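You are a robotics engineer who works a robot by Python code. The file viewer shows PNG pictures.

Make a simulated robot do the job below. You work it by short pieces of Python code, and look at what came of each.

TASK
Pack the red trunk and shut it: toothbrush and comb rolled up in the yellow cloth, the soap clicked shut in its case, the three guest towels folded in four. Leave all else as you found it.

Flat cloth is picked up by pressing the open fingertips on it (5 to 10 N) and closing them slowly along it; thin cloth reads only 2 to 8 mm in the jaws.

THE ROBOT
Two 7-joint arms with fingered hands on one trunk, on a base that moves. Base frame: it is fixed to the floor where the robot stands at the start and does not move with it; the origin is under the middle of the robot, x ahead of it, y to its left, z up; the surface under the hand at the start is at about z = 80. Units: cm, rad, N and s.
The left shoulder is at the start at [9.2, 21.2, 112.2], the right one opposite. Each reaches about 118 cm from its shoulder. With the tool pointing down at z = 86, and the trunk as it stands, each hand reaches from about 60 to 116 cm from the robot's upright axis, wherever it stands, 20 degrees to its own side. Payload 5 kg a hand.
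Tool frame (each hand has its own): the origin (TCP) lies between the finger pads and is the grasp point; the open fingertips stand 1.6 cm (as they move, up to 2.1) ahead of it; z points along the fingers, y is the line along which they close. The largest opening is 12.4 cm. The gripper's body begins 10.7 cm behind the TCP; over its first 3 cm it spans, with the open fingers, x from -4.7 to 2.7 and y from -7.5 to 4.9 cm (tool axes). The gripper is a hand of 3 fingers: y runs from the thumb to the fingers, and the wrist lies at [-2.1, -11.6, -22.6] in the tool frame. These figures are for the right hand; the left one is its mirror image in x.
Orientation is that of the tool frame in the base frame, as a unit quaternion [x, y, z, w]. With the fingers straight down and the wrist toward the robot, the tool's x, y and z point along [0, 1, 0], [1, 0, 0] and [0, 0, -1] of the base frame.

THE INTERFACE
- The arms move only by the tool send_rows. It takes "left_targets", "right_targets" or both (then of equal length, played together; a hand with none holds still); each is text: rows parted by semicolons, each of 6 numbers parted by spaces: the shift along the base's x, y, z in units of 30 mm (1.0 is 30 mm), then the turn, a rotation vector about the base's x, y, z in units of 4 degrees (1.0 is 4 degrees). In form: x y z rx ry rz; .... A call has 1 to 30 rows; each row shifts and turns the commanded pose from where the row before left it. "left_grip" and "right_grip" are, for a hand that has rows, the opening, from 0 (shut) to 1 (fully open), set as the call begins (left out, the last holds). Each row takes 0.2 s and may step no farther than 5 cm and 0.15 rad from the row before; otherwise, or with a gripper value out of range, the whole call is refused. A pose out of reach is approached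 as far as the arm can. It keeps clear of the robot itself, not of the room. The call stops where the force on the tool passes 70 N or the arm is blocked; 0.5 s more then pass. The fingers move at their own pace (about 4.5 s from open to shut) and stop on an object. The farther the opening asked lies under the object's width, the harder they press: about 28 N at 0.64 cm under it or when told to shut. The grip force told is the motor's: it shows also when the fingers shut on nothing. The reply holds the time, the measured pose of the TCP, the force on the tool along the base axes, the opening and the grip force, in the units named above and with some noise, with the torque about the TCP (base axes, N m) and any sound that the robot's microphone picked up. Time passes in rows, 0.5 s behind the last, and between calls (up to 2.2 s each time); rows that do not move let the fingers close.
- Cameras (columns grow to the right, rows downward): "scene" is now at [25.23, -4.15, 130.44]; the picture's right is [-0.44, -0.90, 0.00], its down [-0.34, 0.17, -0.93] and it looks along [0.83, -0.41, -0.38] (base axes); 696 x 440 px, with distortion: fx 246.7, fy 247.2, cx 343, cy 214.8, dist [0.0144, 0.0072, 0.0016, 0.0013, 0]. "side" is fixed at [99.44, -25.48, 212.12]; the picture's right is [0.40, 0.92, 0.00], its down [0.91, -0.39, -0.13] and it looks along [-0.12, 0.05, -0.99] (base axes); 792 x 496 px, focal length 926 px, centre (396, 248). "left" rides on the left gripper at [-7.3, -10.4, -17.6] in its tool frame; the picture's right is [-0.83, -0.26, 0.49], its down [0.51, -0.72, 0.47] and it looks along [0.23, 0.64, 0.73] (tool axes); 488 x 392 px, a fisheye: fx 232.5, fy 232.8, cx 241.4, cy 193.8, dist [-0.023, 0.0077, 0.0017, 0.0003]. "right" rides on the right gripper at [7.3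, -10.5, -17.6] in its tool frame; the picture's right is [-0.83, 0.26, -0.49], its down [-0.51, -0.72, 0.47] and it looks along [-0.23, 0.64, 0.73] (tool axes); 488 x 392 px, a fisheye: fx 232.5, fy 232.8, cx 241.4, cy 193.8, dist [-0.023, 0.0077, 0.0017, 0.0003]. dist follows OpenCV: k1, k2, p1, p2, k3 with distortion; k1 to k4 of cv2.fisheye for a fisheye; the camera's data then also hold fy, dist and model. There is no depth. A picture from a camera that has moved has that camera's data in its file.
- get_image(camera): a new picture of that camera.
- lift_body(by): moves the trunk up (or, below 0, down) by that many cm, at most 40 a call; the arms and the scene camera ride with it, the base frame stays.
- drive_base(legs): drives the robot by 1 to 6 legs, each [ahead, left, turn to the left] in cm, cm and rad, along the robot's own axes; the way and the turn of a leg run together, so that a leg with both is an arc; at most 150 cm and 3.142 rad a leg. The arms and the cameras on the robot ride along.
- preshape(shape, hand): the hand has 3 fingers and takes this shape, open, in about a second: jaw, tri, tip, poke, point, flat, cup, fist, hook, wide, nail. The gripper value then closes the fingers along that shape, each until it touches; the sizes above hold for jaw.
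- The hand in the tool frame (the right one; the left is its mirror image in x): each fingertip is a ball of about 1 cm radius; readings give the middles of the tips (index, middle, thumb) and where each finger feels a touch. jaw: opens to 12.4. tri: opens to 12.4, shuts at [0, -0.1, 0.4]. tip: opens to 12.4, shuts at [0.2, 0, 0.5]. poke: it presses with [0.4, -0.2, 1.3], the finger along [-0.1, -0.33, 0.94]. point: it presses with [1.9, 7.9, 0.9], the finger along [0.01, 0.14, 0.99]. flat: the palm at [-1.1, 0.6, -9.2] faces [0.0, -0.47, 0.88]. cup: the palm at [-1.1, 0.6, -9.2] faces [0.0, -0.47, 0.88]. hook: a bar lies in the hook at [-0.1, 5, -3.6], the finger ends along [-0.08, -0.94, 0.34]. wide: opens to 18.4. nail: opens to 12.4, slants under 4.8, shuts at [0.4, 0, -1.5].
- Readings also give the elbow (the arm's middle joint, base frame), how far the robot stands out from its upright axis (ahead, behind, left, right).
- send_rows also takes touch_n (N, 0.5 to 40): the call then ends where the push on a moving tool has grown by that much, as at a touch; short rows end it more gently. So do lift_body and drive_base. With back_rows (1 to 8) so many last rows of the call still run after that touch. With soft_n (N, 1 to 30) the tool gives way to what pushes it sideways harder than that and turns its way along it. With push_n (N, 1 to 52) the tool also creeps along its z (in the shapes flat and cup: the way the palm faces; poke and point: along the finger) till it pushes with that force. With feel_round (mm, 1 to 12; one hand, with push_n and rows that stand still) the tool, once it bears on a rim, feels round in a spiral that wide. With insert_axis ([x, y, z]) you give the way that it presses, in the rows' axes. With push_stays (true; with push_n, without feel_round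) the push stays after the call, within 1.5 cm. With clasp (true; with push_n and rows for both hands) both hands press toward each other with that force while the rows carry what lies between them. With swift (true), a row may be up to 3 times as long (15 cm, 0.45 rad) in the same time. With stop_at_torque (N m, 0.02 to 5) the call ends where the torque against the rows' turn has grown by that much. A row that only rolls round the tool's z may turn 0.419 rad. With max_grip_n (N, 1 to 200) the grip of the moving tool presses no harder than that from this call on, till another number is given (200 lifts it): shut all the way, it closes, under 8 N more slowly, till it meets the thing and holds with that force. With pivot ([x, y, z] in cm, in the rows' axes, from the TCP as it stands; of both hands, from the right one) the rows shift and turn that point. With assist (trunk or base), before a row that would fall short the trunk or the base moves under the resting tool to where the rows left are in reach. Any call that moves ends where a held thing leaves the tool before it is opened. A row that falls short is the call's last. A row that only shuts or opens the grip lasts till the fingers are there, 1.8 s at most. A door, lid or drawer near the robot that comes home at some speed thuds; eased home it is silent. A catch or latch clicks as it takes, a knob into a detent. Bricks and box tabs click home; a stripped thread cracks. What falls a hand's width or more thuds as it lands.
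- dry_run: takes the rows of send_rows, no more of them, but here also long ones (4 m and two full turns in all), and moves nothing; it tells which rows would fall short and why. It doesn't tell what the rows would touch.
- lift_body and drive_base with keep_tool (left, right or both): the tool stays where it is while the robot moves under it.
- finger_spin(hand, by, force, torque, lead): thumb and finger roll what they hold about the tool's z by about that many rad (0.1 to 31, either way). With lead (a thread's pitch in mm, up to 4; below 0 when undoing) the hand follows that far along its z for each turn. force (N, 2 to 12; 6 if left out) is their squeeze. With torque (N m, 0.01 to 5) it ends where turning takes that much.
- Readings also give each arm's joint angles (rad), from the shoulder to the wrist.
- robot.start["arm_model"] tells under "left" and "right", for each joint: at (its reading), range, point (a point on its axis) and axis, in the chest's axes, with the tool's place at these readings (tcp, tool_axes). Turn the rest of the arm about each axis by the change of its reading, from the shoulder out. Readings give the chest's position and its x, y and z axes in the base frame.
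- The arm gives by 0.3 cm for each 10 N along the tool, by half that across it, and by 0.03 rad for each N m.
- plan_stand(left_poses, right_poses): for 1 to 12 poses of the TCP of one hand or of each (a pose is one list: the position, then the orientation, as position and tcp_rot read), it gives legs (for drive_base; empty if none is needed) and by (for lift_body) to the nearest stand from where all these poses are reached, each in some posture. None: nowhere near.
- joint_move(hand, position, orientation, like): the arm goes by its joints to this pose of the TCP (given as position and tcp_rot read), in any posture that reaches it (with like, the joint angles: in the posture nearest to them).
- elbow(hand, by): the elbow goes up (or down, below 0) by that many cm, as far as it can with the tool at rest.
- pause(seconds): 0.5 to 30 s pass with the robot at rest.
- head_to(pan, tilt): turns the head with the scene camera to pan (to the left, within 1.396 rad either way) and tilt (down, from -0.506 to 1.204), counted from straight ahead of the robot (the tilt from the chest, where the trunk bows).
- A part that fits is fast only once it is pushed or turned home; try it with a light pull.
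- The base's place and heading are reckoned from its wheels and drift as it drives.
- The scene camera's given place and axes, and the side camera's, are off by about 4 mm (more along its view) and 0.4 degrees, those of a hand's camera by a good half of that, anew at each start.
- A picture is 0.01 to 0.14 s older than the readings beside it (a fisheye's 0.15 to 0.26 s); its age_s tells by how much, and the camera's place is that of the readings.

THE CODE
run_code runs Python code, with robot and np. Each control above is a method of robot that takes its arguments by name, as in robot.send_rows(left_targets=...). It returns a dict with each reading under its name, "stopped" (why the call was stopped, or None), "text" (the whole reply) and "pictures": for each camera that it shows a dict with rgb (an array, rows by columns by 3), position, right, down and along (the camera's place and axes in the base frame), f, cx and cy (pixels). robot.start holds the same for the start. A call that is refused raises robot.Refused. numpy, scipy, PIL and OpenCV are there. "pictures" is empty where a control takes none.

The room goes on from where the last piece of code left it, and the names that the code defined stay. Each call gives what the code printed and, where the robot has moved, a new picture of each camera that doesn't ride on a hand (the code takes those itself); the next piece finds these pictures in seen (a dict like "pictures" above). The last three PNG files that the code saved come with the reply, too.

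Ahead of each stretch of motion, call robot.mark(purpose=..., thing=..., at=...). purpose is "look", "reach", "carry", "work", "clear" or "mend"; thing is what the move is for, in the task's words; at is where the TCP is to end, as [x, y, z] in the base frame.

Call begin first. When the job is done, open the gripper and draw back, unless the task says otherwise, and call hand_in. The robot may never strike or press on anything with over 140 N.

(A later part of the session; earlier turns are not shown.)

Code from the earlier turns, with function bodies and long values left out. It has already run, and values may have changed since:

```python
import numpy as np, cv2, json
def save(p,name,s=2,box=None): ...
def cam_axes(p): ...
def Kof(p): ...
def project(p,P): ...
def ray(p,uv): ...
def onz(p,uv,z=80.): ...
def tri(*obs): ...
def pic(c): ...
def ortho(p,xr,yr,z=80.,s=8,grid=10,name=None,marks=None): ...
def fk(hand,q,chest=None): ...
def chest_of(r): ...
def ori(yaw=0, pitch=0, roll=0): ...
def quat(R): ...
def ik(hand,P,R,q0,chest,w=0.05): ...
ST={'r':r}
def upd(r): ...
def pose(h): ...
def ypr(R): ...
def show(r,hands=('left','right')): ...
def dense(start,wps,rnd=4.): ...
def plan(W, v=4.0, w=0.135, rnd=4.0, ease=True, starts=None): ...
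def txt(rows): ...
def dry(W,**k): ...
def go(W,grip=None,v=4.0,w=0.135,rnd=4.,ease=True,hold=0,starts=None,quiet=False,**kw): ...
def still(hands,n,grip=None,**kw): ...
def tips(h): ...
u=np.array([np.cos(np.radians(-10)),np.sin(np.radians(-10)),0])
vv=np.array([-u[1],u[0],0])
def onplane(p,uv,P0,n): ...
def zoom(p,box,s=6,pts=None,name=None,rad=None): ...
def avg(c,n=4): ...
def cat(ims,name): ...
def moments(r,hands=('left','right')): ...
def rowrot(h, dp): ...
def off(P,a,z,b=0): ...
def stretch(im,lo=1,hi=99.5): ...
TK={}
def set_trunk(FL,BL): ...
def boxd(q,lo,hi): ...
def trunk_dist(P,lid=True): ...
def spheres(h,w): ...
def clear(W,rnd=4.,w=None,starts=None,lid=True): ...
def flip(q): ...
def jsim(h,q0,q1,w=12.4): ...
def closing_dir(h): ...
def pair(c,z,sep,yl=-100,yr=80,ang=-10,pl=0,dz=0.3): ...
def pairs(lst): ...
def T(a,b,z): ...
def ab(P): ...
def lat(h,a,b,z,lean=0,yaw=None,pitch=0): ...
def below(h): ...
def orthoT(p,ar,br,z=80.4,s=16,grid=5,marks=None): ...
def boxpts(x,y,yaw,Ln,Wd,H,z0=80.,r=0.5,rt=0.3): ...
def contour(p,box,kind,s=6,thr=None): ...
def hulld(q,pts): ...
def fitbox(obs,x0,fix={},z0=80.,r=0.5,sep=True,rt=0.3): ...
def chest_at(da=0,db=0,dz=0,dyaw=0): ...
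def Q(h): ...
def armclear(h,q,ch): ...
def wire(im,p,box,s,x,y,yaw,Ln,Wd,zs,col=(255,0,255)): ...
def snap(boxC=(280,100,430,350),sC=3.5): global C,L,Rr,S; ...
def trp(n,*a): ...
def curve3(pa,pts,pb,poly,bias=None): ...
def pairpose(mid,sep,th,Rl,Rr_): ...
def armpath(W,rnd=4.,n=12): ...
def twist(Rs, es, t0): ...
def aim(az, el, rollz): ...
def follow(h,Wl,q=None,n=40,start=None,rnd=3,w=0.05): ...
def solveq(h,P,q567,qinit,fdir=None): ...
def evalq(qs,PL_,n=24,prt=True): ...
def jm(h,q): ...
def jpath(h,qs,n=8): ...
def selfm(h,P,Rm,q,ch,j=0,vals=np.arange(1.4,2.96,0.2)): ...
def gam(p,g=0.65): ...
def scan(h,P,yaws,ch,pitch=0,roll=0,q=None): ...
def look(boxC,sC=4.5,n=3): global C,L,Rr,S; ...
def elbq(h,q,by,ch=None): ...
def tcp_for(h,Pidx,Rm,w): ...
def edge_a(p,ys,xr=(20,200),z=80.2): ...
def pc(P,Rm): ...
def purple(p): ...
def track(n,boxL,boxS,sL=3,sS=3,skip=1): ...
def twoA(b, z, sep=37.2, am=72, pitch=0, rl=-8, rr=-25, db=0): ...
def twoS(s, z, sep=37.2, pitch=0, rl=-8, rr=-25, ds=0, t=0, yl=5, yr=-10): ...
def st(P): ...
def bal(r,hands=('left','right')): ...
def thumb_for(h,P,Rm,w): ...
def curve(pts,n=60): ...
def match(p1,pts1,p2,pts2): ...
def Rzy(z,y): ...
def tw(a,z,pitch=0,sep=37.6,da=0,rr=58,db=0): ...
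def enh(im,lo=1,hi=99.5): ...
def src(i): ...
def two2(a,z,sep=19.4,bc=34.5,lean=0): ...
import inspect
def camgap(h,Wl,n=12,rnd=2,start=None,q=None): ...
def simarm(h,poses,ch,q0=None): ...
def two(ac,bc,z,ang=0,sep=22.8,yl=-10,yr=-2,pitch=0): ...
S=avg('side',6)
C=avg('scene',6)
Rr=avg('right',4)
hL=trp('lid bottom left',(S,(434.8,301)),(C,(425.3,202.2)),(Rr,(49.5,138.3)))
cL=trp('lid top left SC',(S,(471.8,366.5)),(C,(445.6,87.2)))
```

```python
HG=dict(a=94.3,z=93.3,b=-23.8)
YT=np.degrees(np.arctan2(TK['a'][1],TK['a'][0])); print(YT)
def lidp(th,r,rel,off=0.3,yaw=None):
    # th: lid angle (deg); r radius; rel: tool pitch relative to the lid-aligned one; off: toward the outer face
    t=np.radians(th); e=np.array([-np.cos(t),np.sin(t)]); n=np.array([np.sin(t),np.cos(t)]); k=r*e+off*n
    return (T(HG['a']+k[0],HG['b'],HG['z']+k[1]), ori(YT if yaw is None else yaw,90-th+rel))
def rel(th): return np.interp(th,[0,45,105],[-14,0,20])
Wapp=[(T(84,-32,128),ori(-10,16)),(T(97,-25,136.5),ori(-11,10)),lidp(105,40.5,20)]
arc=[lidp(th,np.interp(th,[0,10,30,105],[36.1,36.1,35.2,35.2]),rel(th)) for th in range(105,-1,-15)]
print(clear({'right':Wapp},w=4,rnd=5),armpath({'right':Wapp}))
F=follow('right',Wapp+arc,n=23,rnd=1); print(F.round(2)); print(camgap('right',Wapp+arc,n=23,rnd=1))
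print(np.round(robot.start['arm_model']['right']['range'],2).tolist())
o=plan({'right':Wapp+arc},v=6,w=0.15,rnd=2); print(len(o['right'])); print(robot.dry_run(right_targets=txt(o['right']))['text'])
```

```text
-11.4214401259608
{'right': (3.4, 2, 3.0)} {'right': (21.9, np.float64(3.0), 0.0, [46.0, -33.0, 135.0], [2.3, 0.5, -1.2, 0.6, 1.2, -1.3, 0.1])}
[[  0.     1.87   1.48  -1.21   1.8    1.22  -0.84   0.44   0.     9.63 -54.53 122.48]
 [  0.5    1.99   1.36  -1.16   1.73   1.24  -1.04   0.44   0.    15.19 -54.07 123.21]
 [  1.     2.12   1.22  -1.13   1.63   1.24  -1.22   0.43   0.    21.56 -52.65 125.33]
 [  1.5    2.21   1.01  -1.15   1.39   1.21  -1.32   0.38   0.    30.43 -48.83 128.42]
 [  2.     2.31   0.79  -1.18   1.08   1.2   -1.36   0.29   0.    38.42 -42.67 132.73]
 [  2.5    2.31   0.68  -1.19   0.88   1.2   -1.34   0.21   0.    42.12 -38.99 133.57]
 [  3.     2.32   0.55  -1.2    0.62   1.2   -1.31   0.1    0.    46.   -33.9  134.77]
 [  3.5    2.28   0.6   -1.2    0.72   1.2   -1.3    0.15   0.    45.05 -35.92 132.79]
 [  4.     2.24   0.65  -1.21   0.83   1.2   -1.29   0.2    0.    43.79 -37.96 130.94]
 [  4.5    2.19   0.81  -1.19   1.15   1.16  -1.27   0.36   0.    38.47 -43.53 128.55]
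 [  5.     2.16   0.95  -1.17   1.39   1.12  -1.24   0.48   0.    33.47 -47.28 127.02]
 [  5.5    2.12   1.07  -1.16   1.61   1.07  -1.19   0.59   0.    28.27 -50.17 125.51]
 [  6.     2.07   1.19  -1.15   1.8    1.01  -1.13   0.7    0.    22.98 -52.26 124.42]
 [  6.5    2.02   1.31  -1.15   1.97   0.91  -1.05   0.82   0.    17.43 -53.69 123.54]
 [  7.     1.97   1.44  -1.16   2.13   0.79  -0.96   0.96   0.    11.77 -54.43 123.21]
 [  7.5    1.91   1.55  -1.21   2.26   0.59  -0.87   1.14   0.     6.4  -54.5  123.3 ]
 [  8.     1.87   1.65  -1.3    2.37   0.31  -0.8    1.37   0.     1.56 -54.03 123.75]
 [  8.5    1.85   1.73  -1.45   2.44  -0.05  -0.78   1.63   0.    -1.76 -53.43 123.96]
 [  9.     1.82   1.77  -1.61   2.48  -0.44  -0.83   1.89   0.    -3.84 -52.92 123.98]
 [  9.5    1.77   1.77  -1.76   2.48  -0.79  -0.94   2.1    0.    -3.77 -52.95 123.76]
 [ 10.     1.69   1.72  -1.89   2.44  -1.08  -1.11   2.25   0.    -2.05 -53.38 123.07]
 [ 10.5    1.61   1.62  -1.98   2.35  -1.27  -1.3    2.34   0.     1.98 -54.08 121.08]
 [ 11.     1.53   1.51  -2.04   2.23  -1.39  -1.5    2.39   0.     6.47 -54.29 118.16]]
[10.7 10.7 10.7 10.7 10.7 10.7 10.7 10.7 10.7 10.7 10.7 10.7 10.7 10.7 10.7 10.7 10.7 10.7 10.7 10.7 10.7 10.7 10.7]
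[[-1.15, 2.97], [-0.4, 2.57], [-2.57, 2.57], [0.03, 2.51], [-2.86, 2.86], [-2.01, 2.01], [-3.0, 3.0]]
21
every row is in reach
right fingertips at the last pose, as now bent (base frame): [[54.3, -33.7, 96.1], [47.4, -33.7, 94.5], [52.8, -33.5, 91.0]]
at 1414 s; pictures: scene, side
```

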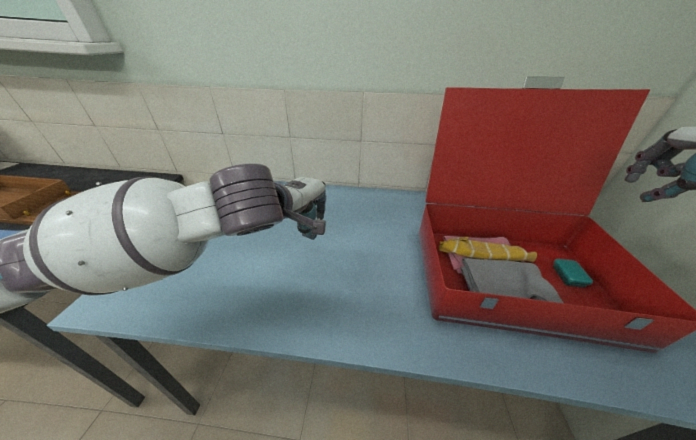

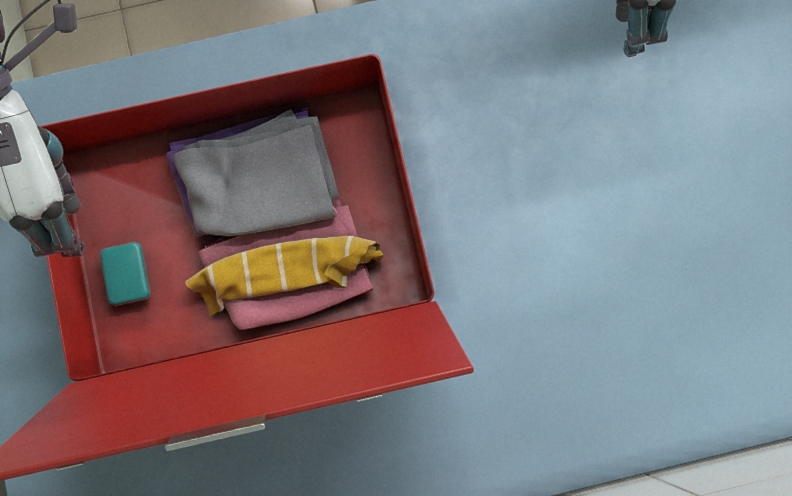

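```python
HG['b']=-24.5
Wapp=[(T(84,-32,128),ori(-10,16)),(T(97,-25.5,136.5),ori(-11,10)),lidp(105,41.0,20)]
robot.mark(purpose='reach',thing='tab of the trunk lid',at=lidp(105,35.2,20)[0].tolist())
r=go({'right':Wapp},grip={'right':4.2},v=3.0,w=0.1,rnd=5,hold=1)
Rr2=avg('right',4); C2=avg('scene',3); S2=avg('side',3)
cat([zoom(Rr2,(130,150,330,330),4.5),zoom(C2,(490,20,600,110),7)],'b.png'); print(tips('right').round(1),[ab(x) for x in tips('right')])
```

```text
t 1417.6 stopped: None
  right [99.33, -42.37, 132.86] ypr [-11.5   5.3  -0. ] F [-0.2, 0.2, -1.0] w 4.12 gf 0.0 elb [46.5, -32.91, 135.3]
  > right joints allow a turn about the tool's z of: [0.873, -0.175]
[[102.5 -43.  132.6]
 [ 98.  -43.5 138.5]
 [ 96.4 -41.8 132.3]] [array([108.4, -24.5]), array([104.1, -25.8]), array([102.2, -24.5])]
at 1418 s; pictures: scene, side, b.png
```

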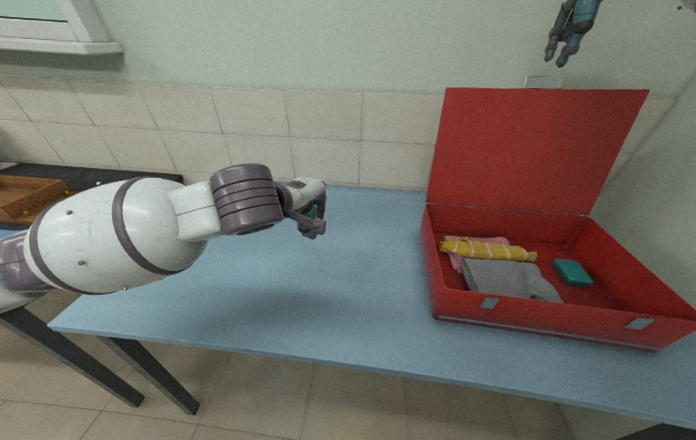

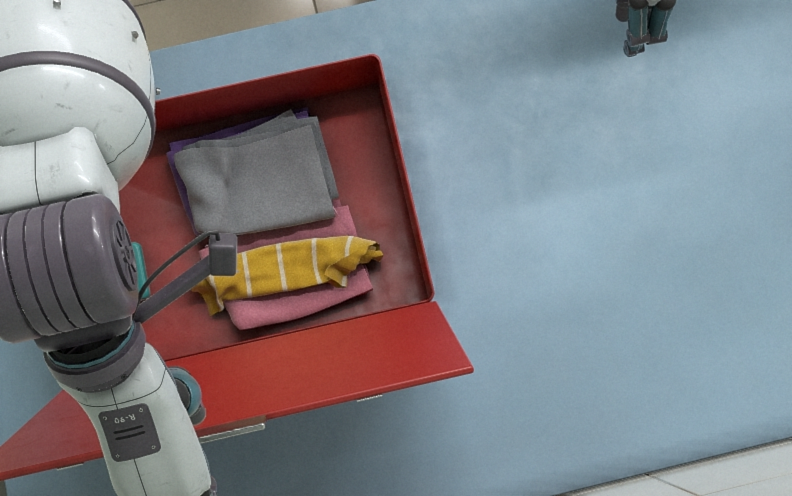

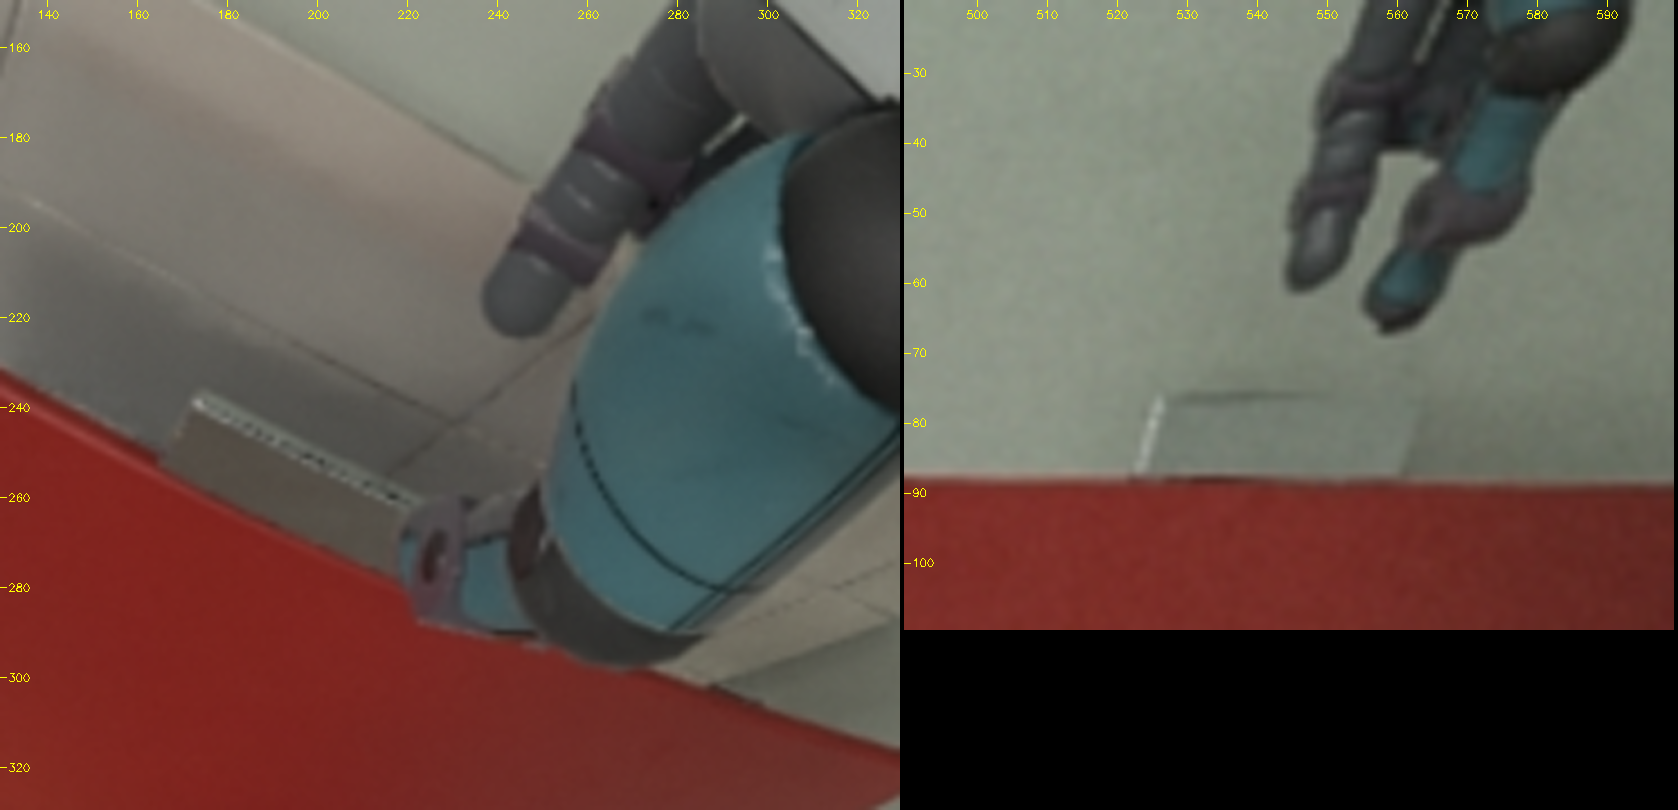

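```python
trp('tab top left RR',(Rr,(220.8,12.4)),(Rr2,(172.6,239.3)))
trp('tab base left RR',(Rr,(211.8,23)),(Rr2,(164.6,252.5)))
trp('tab top left C R2',(C,(526.8,76.3)),(Rr2,(172.6,239.3)))
Rf=gam(Rr2); cat([cv2.resize(Rf['rgb'],None,fx=2.4,fy=2.4,interpolation=cv2.INTER_CUBIC)],'a.png')
```

```text
tab top left RR [104.3 -18.8] 128.8 [0. 0.]
tab base left RR [103.7 -18.8] 126.4 [0.03 0.03]
tab top left C R2 [104.1 -19.4] 128.6 [0.6 0.6]
at 1418 s; pictures: a.png
```

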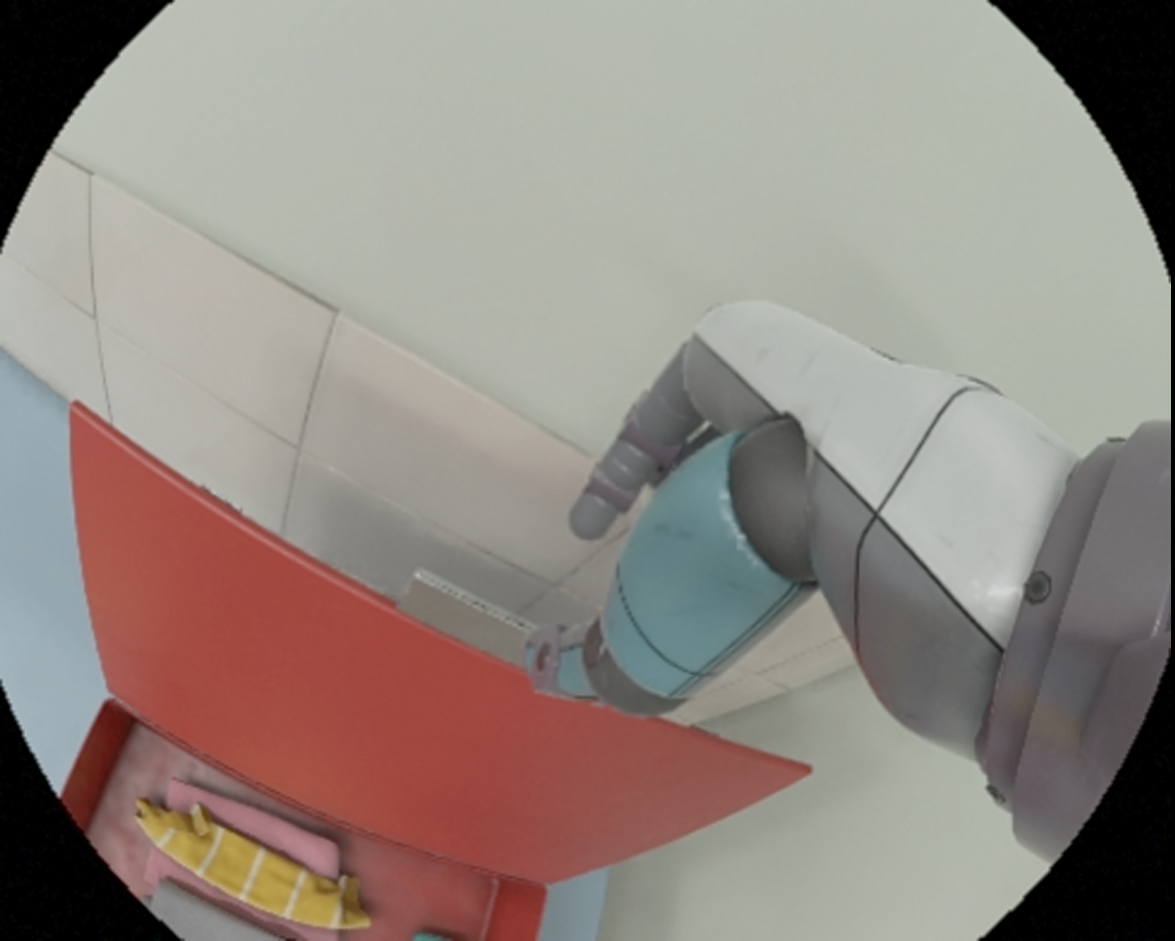

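```python
cat([zoom(Rf,(30,275,60,305),16),zoom(Rf,(212,353,242,383),16),zoom(Rf,(325,306,355,336),16)],'a.png')
```

```text
at 1418 s; pictures: a.png
```

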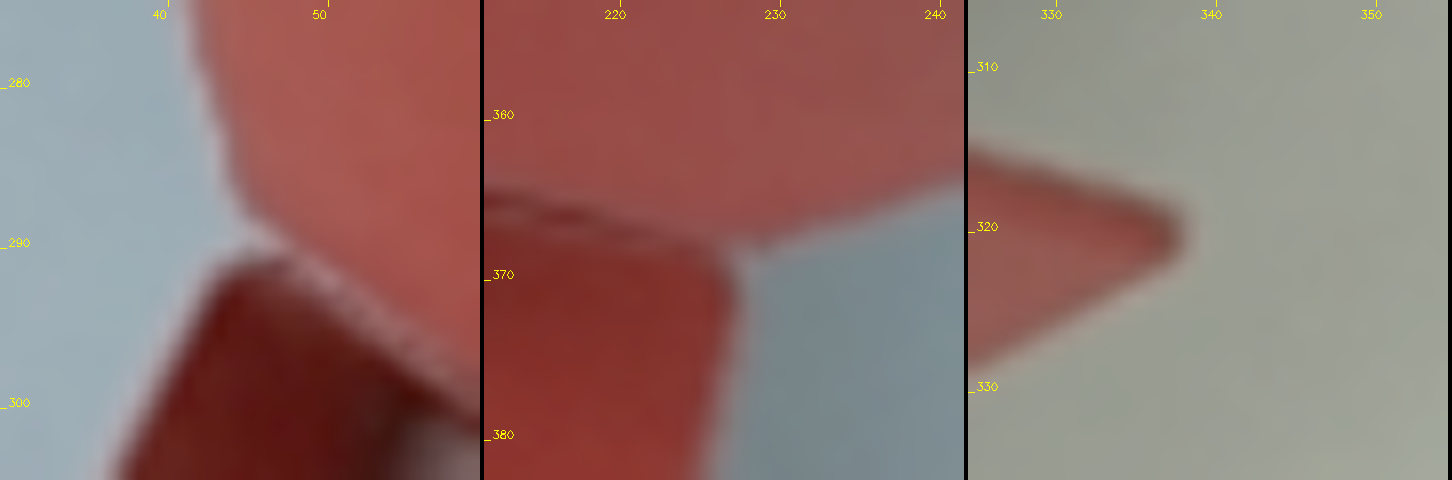

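```python
trp('hinge left RR',(Rr,(49.5,138.3)),(Rr2,(44.3,287.3)))
trp('top right RR',(Rr,(344.8,119.6)),(Rr2,(338,320.8)))
print(ab(np.ravel(onz(Rr2,(229,367.8),93.4))))
HG=dict(a=94.6,z=93.4,b=-24.0)
print(ab(lidp(105,36.7,0,off=0)[0]),lidp(105,36.7,0,off=0)[0][2])
```

```text
hinge left RR [94.8  0.7] 93.3 [0.02 0.02]
top right RR [103.9 -47.3] 126.0 [0.08 0.08]
[ 95.2 -47.1]
[104.1 -24. ] 128.84947782480882
at 1418 s; pictures: none, as the robot has not moved
```

```python
HG=dict(a=94.85,z=93.3,b=-23.8)
r=go({'right':[lidp(104.8,38.5,20),lidp(104.8,35.0,20)]},v=0.8,rnd=1,touch_n=4)
if not r['stopped']:
    r=still(('right',),5,grip={'right':1.3},max_grip_n=8); print(r['right_fingertips'])
Rr3=avg('right',3); C2=avg('scene',3)
cat([zoom(gam(Rr3),(130,150,330,330),4.5),zoom(C2,(490,20,600,110),7)],'b.png')
```

```text
t 1420.8 stopped: None
  right [98.41, -41.55, 127.06] ypr [-11.5   5.3  -0. ] F [0.0, 0.2, -0.9] w 4.12 gf 0.0 elb [44.09, -37.59, 130.82]
  > right joints allow a turn about the tool's z of: [1.222, -0.524]
t 1422.8 stopped: None
  right [98.43, -41.54, 127.03] ypr [-11.5   5.3  -0. ] F [0.0, 0.1, -0.9] w 1.04 gf 0.1 elb [44.19, -37.49, 130.81]
  > left_mean force: [-1.03, 0.05, -0.1]
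  > right_mean force: [-0.19, 0.2, -0.84]
  > right joints allow a turn about the tool's z of: [1.222, -0.524]
[[0.23, 1.71, 0.59], [-1.28, -0.44, -5.74], [0.01, -1.86, 0.41]]
at 1423 s; pictures: scene, side, b.png
```

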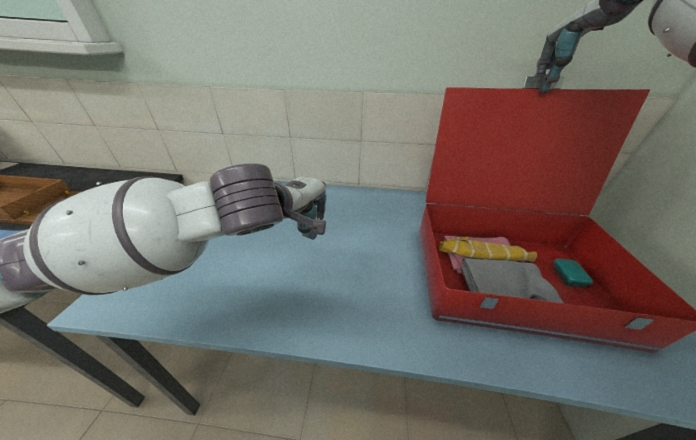

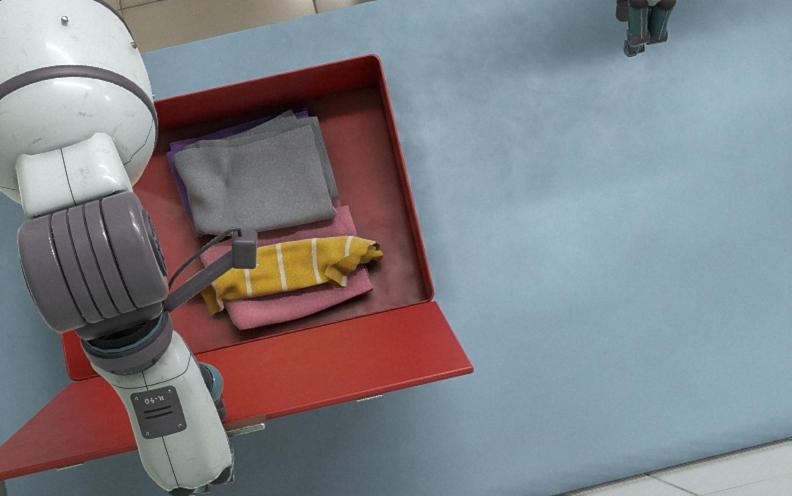

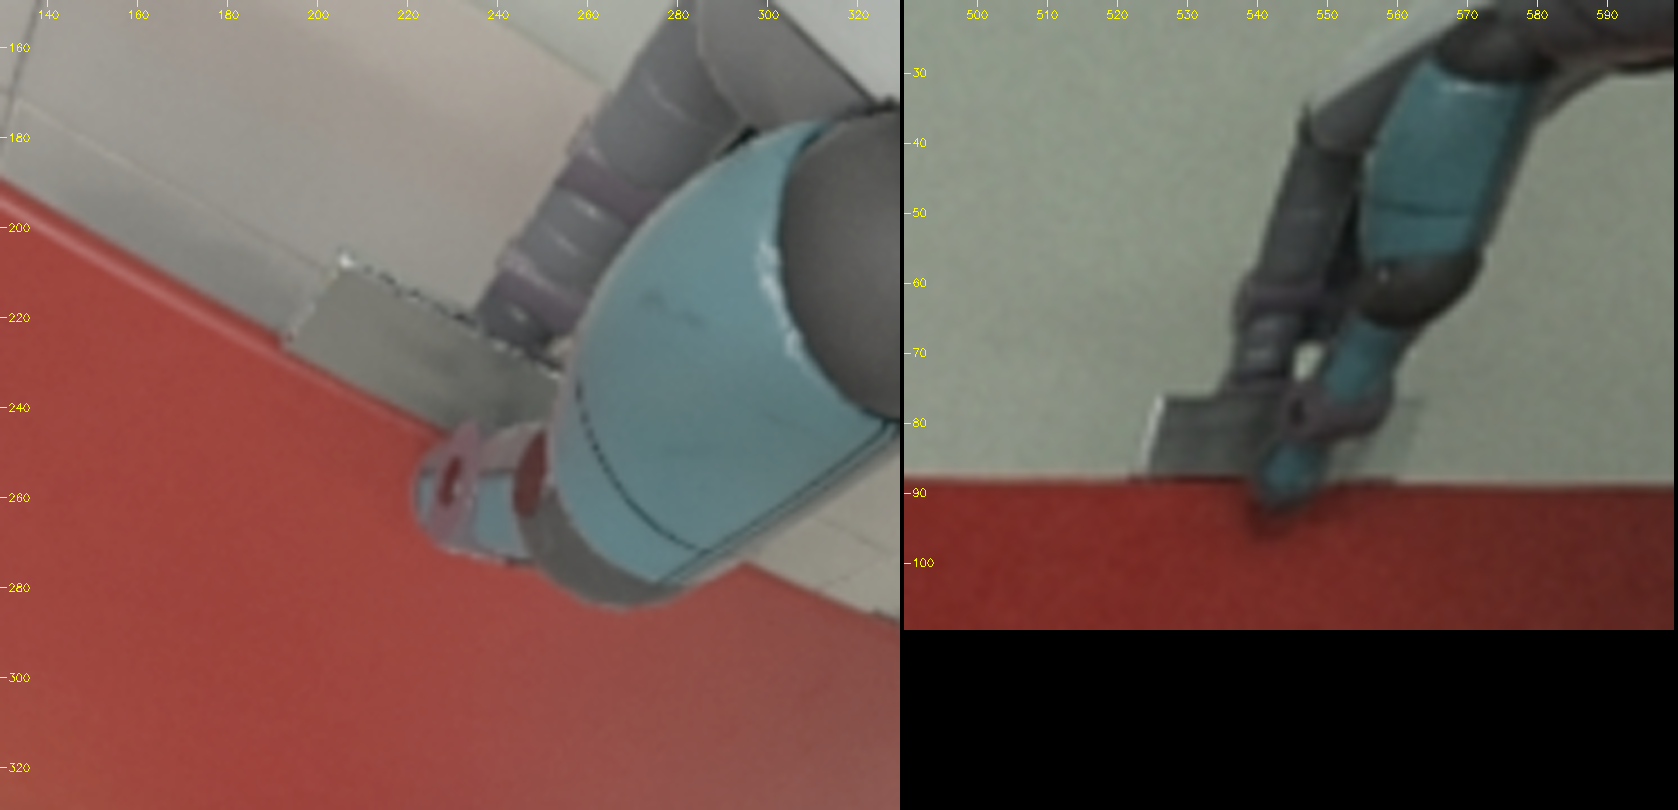

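```python
def rad(th): return np.interp(th,[0,8,30,105],[35.9,35.9,35.1,35.0])
def arcW(t0,t1,st=3): 
    n=int(np.ceil(abs(t0-t1)/st)); return {'right':[lidp(t,rad(t),rel(t)) for t in np.linspace(t0,t1,n+1)[1:]]}
robot.mark(purpose='work',thing='lid of the red trunk',at=lidp(0,35.9,-14)[0].tolist())
r=go(arcW(104.8,84),v=0.5,rnd=0.5,ease=False,touch_n=9); print(r['right_fingertips'])
Rr3=avg('right',2)
cat([zoom(gam(Rr3),(130,150,330,330),4.5)],'b.png')
```

```text
t 1428.5 stopped: None
  right [85.97, -39.3, 128.16] ypr [-11.4  19.    0.2] F [0.1, 0.8, -0.4] w 1.39 gf 0.0 elb [29.71, -49.39, 125.92]
  > right_touch: [[0.17, 0.74, 0.26], -, -]
  > right joints allow a turn about the tool's z of: [2.793, -2.094]
[[0.4, 1.61, 0.54], [-1.28, -0.44, -5.74], [0.01, -1.86, 0.41]]
at 1428 s; pictures: scene, side, b.png
```

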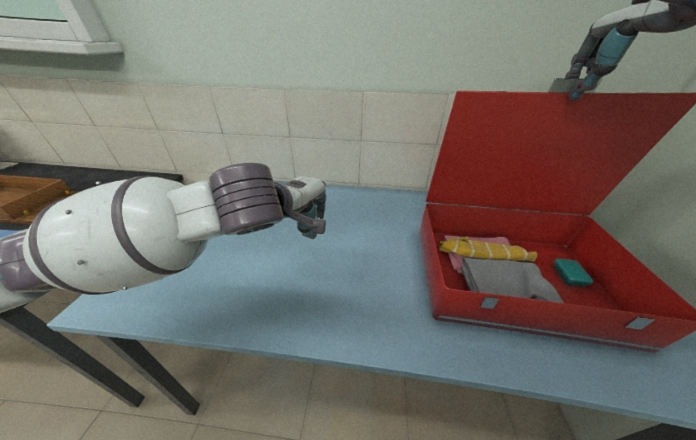

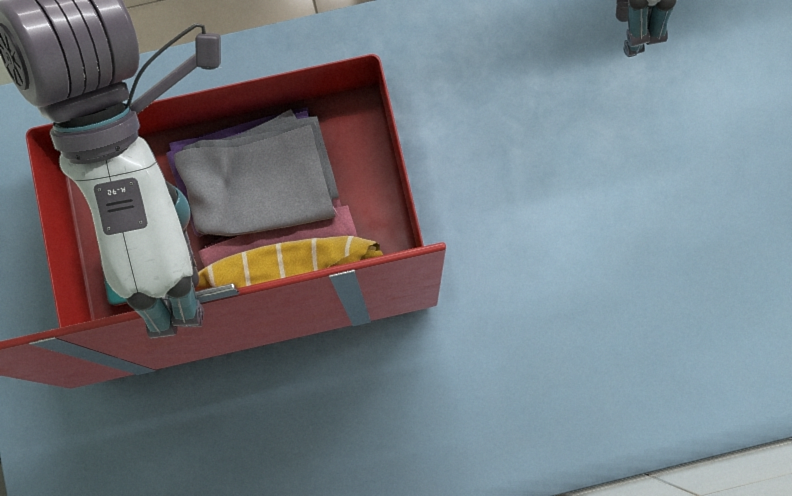

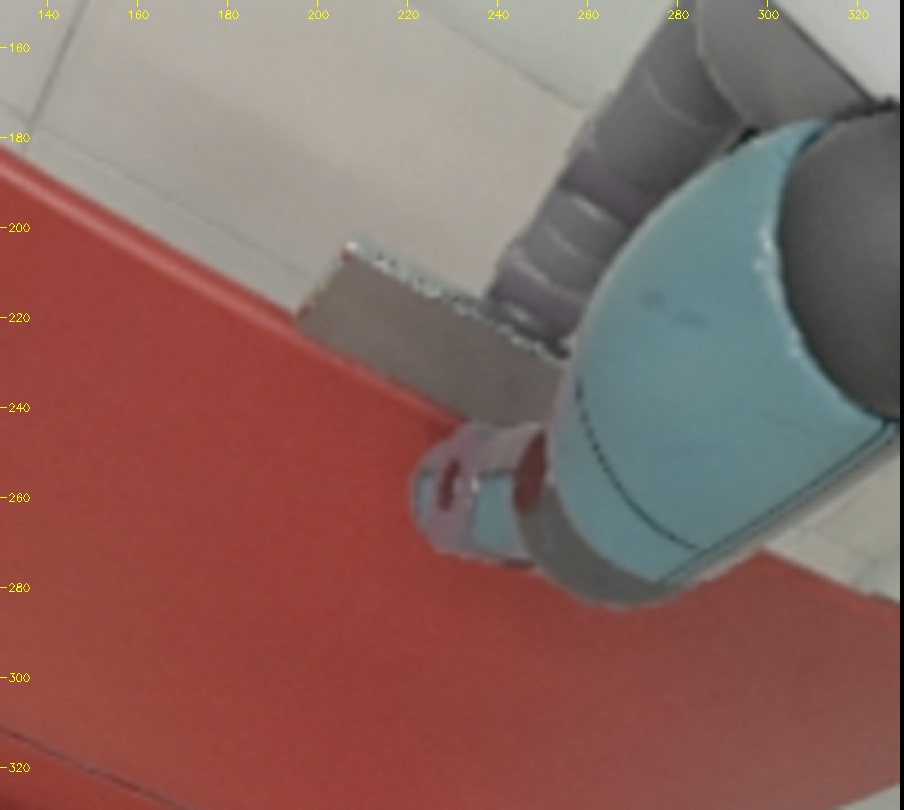

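```python
W=arcW(84,20); d=dry(W,v=1.4,w=0.06,rnd=0.5)
if 'every row' in d['text']:
    r=go(W,v=1.4,w=0.06,rnd=0.5,hold=1); print(r['right_fingertips'],r['right_joint angles'])
    Rr3=avg('right',3); C2=avg('scene',3)
    cat([zoom(gam(Rr3),(130,150,330,330),4.5),zoom(gam(C2),(500,220,696,370),4.5)],'b.png')
```

```text
30 rows: every row is in reach
right fingertips at the last pose, as now bent (base frame): [[57.8, -34.1, 106.9], [51.2, -34.4, 108.0], [56.1, -34.0, 103.9]]
t 1435.8 stopped: None
  right [56.58, -34.17, 105.64] ypr [-11.4  62.3  -0.3] F [0.9, 2.9, -1.5] w 1.39 gf 0.0 elb [-2.6, -53.2, 123.91]
  > right_touch: [-, -, [0.05, -0.77, 0.18]]
  > right joints allow a turn about the tool's z of: [0.349, -1.047]
[[0.4, 1.61, 0.54], [-1.28, -0.44, -5.74], [0.03, -1.82, 0.45]] [1.677, 1.742, -1.74, 2.463, -0.89, -1.007, 2.157]
at 1436 s; pictures: scene, side, b.png
```

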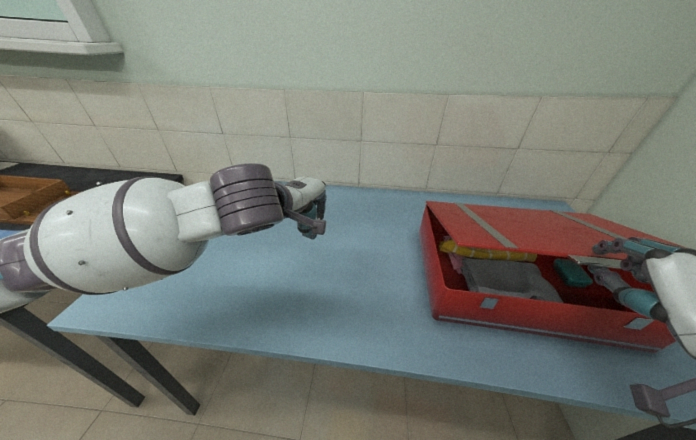

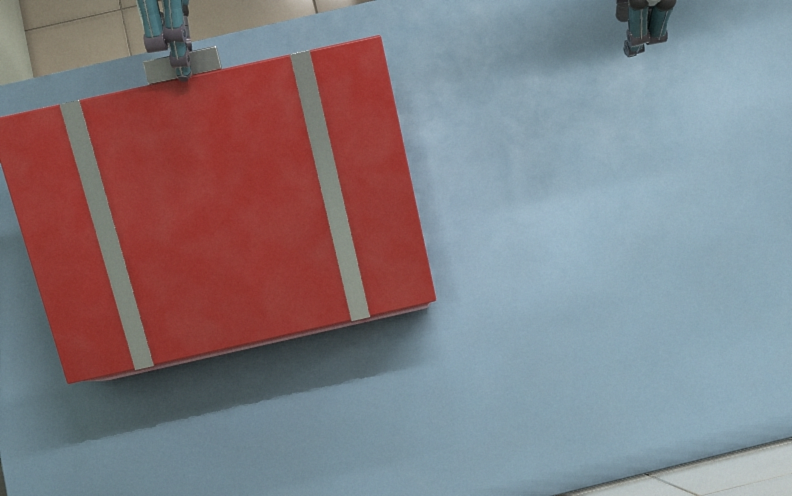

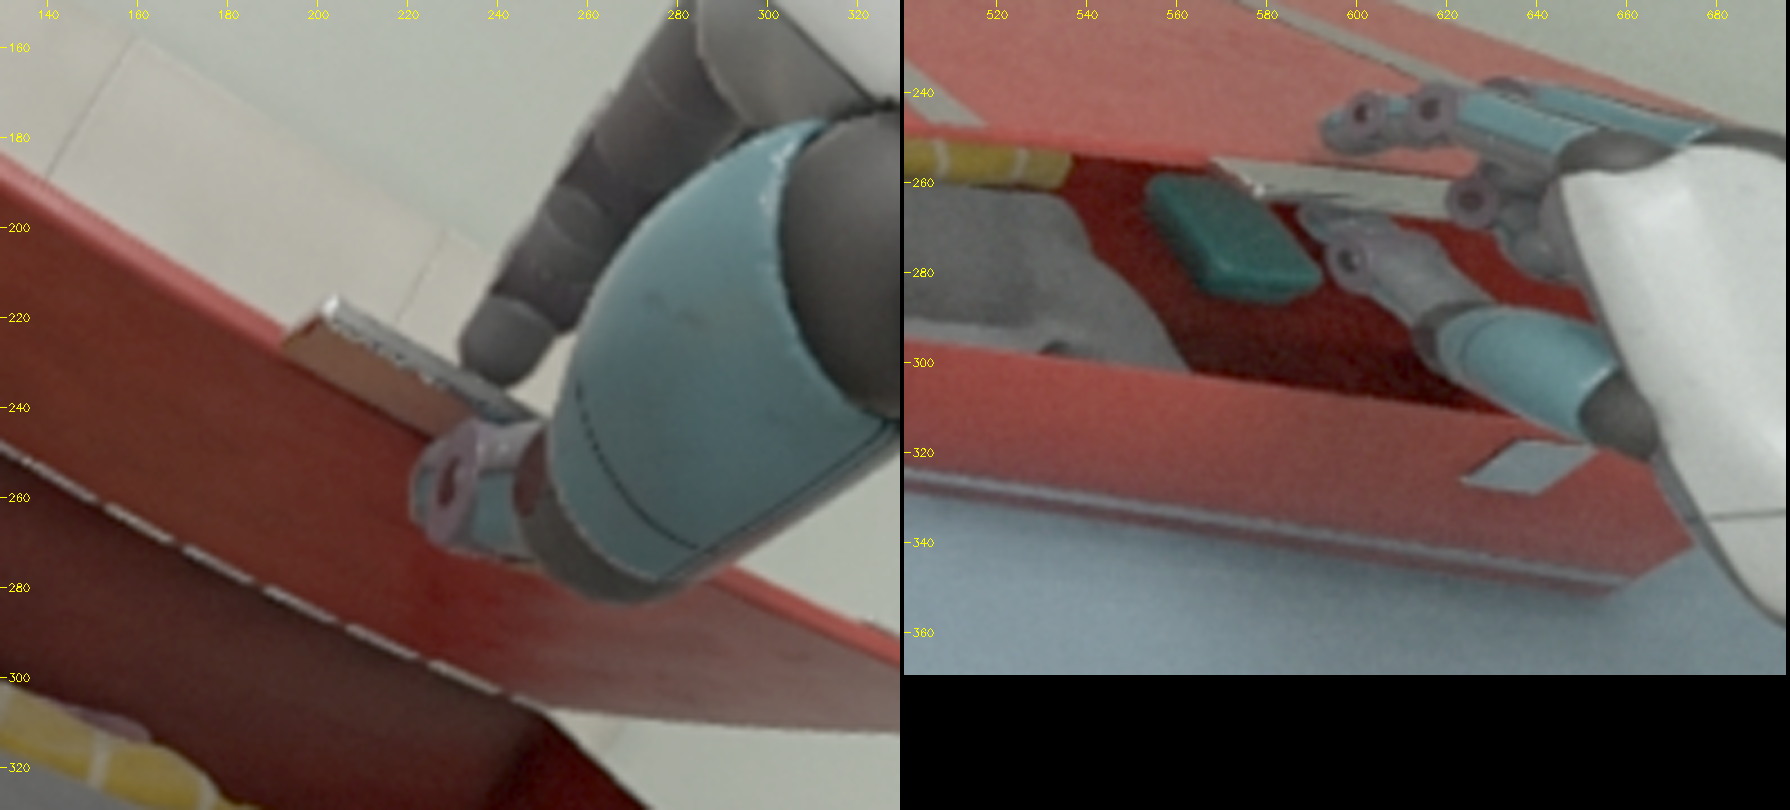

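```python
def onb(p,uv,b):
    d=np.ravel(ray(p,uv)); t=(b-p['position']@vv)/(d@vv); return p['position']+t*d
def polar(P): 
    a=P@u-HG['a']; z=P[2]-HG['z']; return round(float(np.hypot(a,z)),2),round(float(np.degrees(np.arctan2(z,-a))),1)
for n,uv in (('tip',(201.3,218.8)),('base',(192.3,228))):
    P=onb(Rr3,uv,-18.8); print(n,ab(P),P[2].round(1),polar(P))
print([polar(x) for x in tips('right')])
S3=avg('side',4); cat([zoom(S3,(130,15,240,100),10)],'a.png')
Wf=arcW(20,0); print(clear(Wf,w=1.3,rnd=0.5,lid=False),armpath(Wf))
p,Rm=Wf['right'][-1]; Sp=spheres('right',1.3); Cc=p+Sp[:,:3]@Rm.T; print(np.c_[Cc@u,Cc[:,2],Sp[:,3]].round(1))
```

```text
tip [ 58.7 -18.8] 105.4 (38.11, 18.5)
base [ 60.4 -18.8] 104.5 (36.23, 18.0)
[(34.7, 22.9), (41.2, 20.8), (35.25, 17.4)]
{'right': (-0.1, 2, 6.44)} {'right': (9.1, np.float64(7.0), 0.0, [7.0, -54.0, 118.0], [1.5, 1.5, -2.0, 2.2, -1.4, -1.5, 2.4])}
[[59.9 95.1  1. ]
 [59.8 95.1  1. ]
 [58.9 91.9  1.1]
 [57.9 97.5  1.3]
 [57.8 97.5  1.3]
 [55.9 98.9  1.4]
 [55.8 98.9  1.4]
 [49.7 99.6  1.6]
 [49.6 99.6  1.6]
 [56.1 90.5  1.4]
 [50.4 90.3  2.7]
 [47.  95.5  3.9]
 [42.2 92.6  4. ]
 [34.2 87.8  5.8]
 [39.5 87.7  2.3]]
at 1436 s; pictures: a.png
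```

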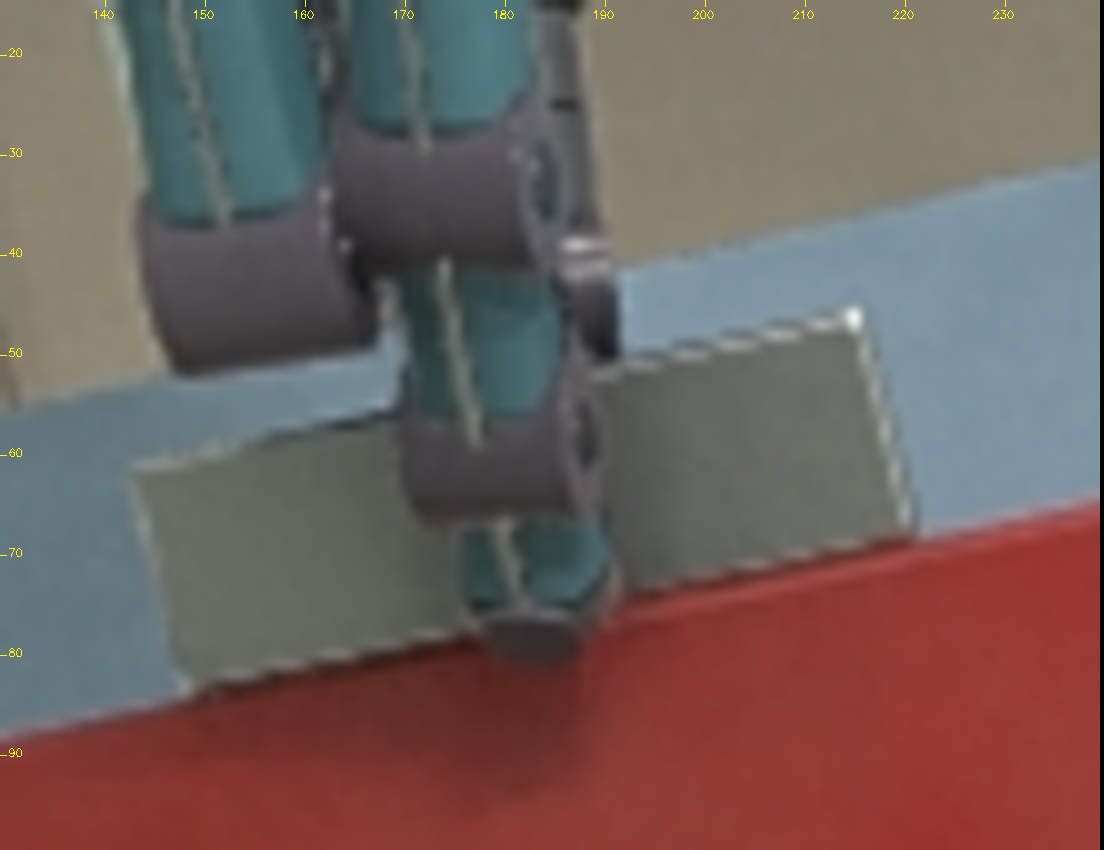

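```python
def rel(th): return np.interp(th,[0,20,45,105],[-11,-7.8,0,20])
def rad(th): return np.interp(th,[0,7,20,105],[35.75,35.75,35.45,35.0])
Wf=arcW(20,6); r=go(Wf,v=1.0,rnd=0.5,quiet=True)
F1=np.array(r['right_wrist_force'])
r=go(arcW(6,0,2),v=0.3,rnd=0.3,ease=False,touch_n=4,hold=2); print(F1,r['right_fingertips'])
Rr3=avg('right',3); C2=avg('scene',3)
cat([zoom(gam(Rr3),(130,150,330,330),4.5),zoom(gam(C2),(410,190,696,370),3.2)],'b.png')
```

```text
t 1441.5 stopped: None
  right [54.02, -33.74, 93.67] ypr [-12.1  79.2   0.7] F [1.5, 3.3, 0.5] w 1.39 gf 0.0 elb [7.49, -54.19, 117.1]
  > left_mean force: [-1.36, 0.24, -0.14]
  > right_mean force: [1.35, 3.24, 0.51]
  > right joints allow a turn about the tool's z of: [1.047, -3.316]
[ 1.3  3.2 -1.2] [[0.4, 1.61, 0.54], [-1.28, -0.44, -5.74], [0.01, -1.63, 0.31]]
at 1442 s; pictures: scene, side, b.png
```

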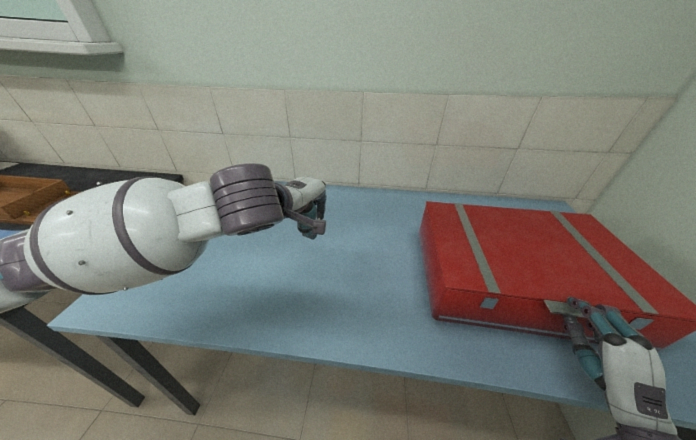

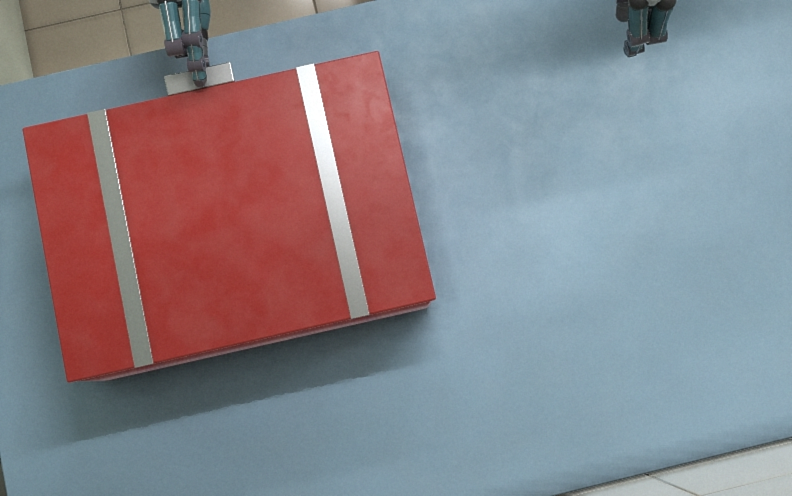

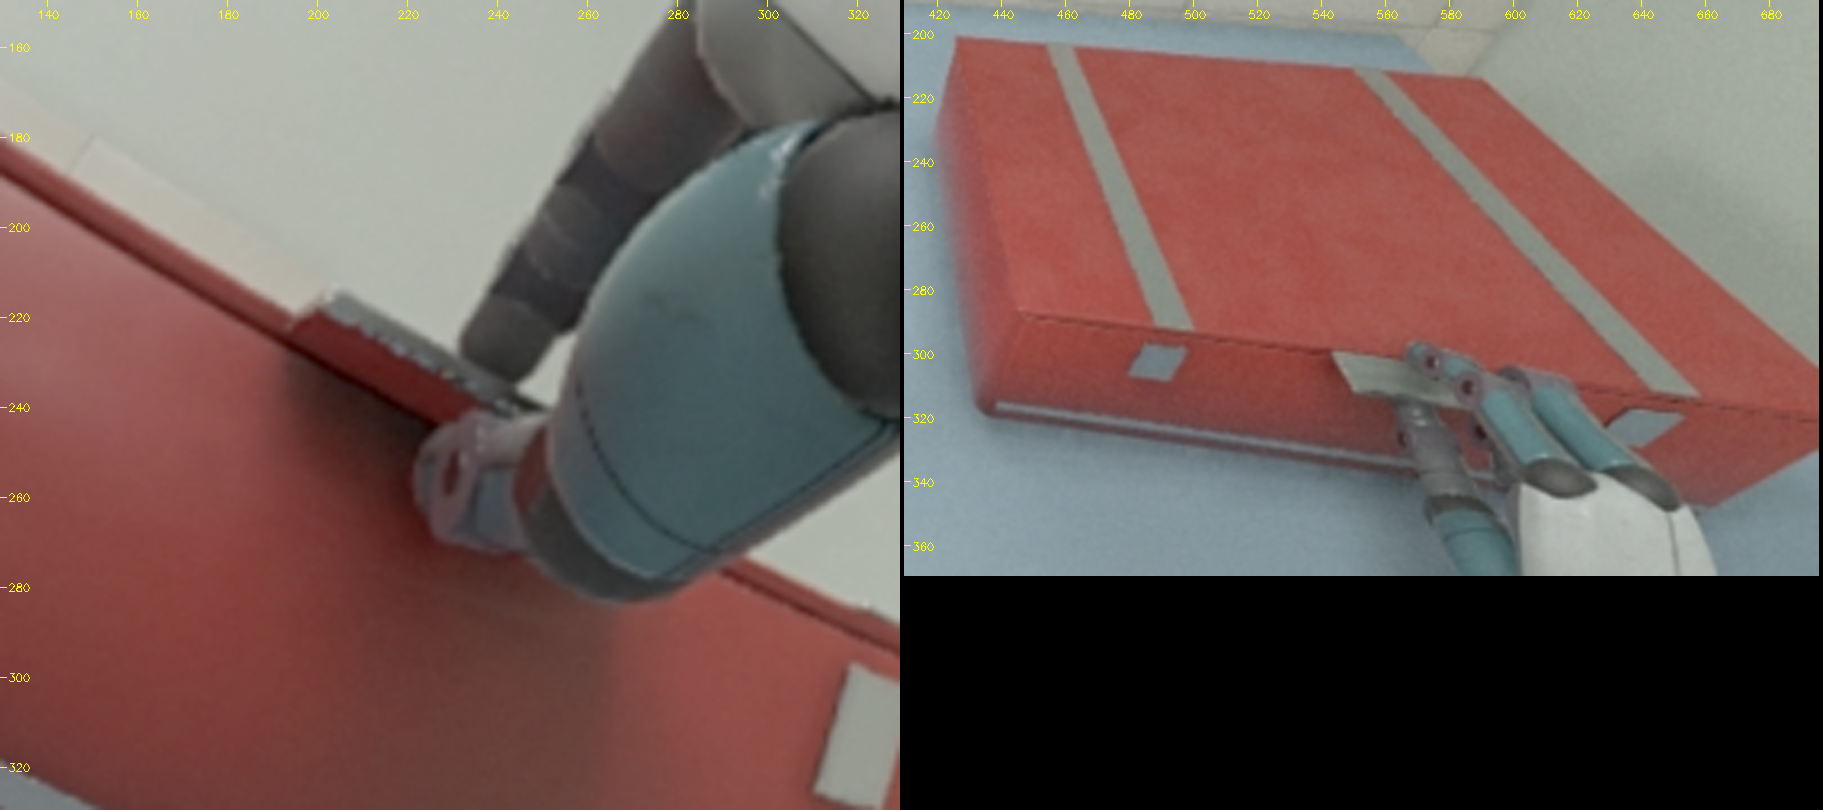

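```python
p,Rm=pose('right'); print(p)
r=go({'right':[(p+[0,0,-1.1],Rm)]},v=0.12,ease=False,touch_n=5); print(r['right_fingertips'],[polar(x) for x in tips('right')])
Rr4=avg('right',3)
cat([zoom(gam(Rr3),(100,140,230,260),6),zoom(gam(Rr4),(100,140,230,260),6)],'b.png')
```

```text
[ 54.02 -33.74  93.67]
t 1444.4 stopped: stopped in row 10 (right hand): the force on the tool changed by as much as was asked; the commanded pose now lies on the row's line, as far along as the tool got
  right [54.07, -33.64, 92.91] ypr [-12.2  79.3   0.8] F [2.4, 2.2, 5.2] w 1.48 gf 0.1 elb [8.52, -54.19, 116.78]
  > right_touch: [[0.23, 1.08, 0.7], -, -]
  > right joints allow a turn about the tool's z of: [0.873, -3.491]
  > stopped in row 10 (right hand): the force on the tool changed by as much as was asked; the commanded pose now lies on the row's line, as far along as the tool got
[[0.2, 1.73, 0.51], [-1.28, -0.44, -5.74], [0.05, -1.75, 0.29]] [(34.95, 2.0), (41.51, 0.3), (35.86, -3.5)]
at 1444 s; pictures: scene, side, b.png
```

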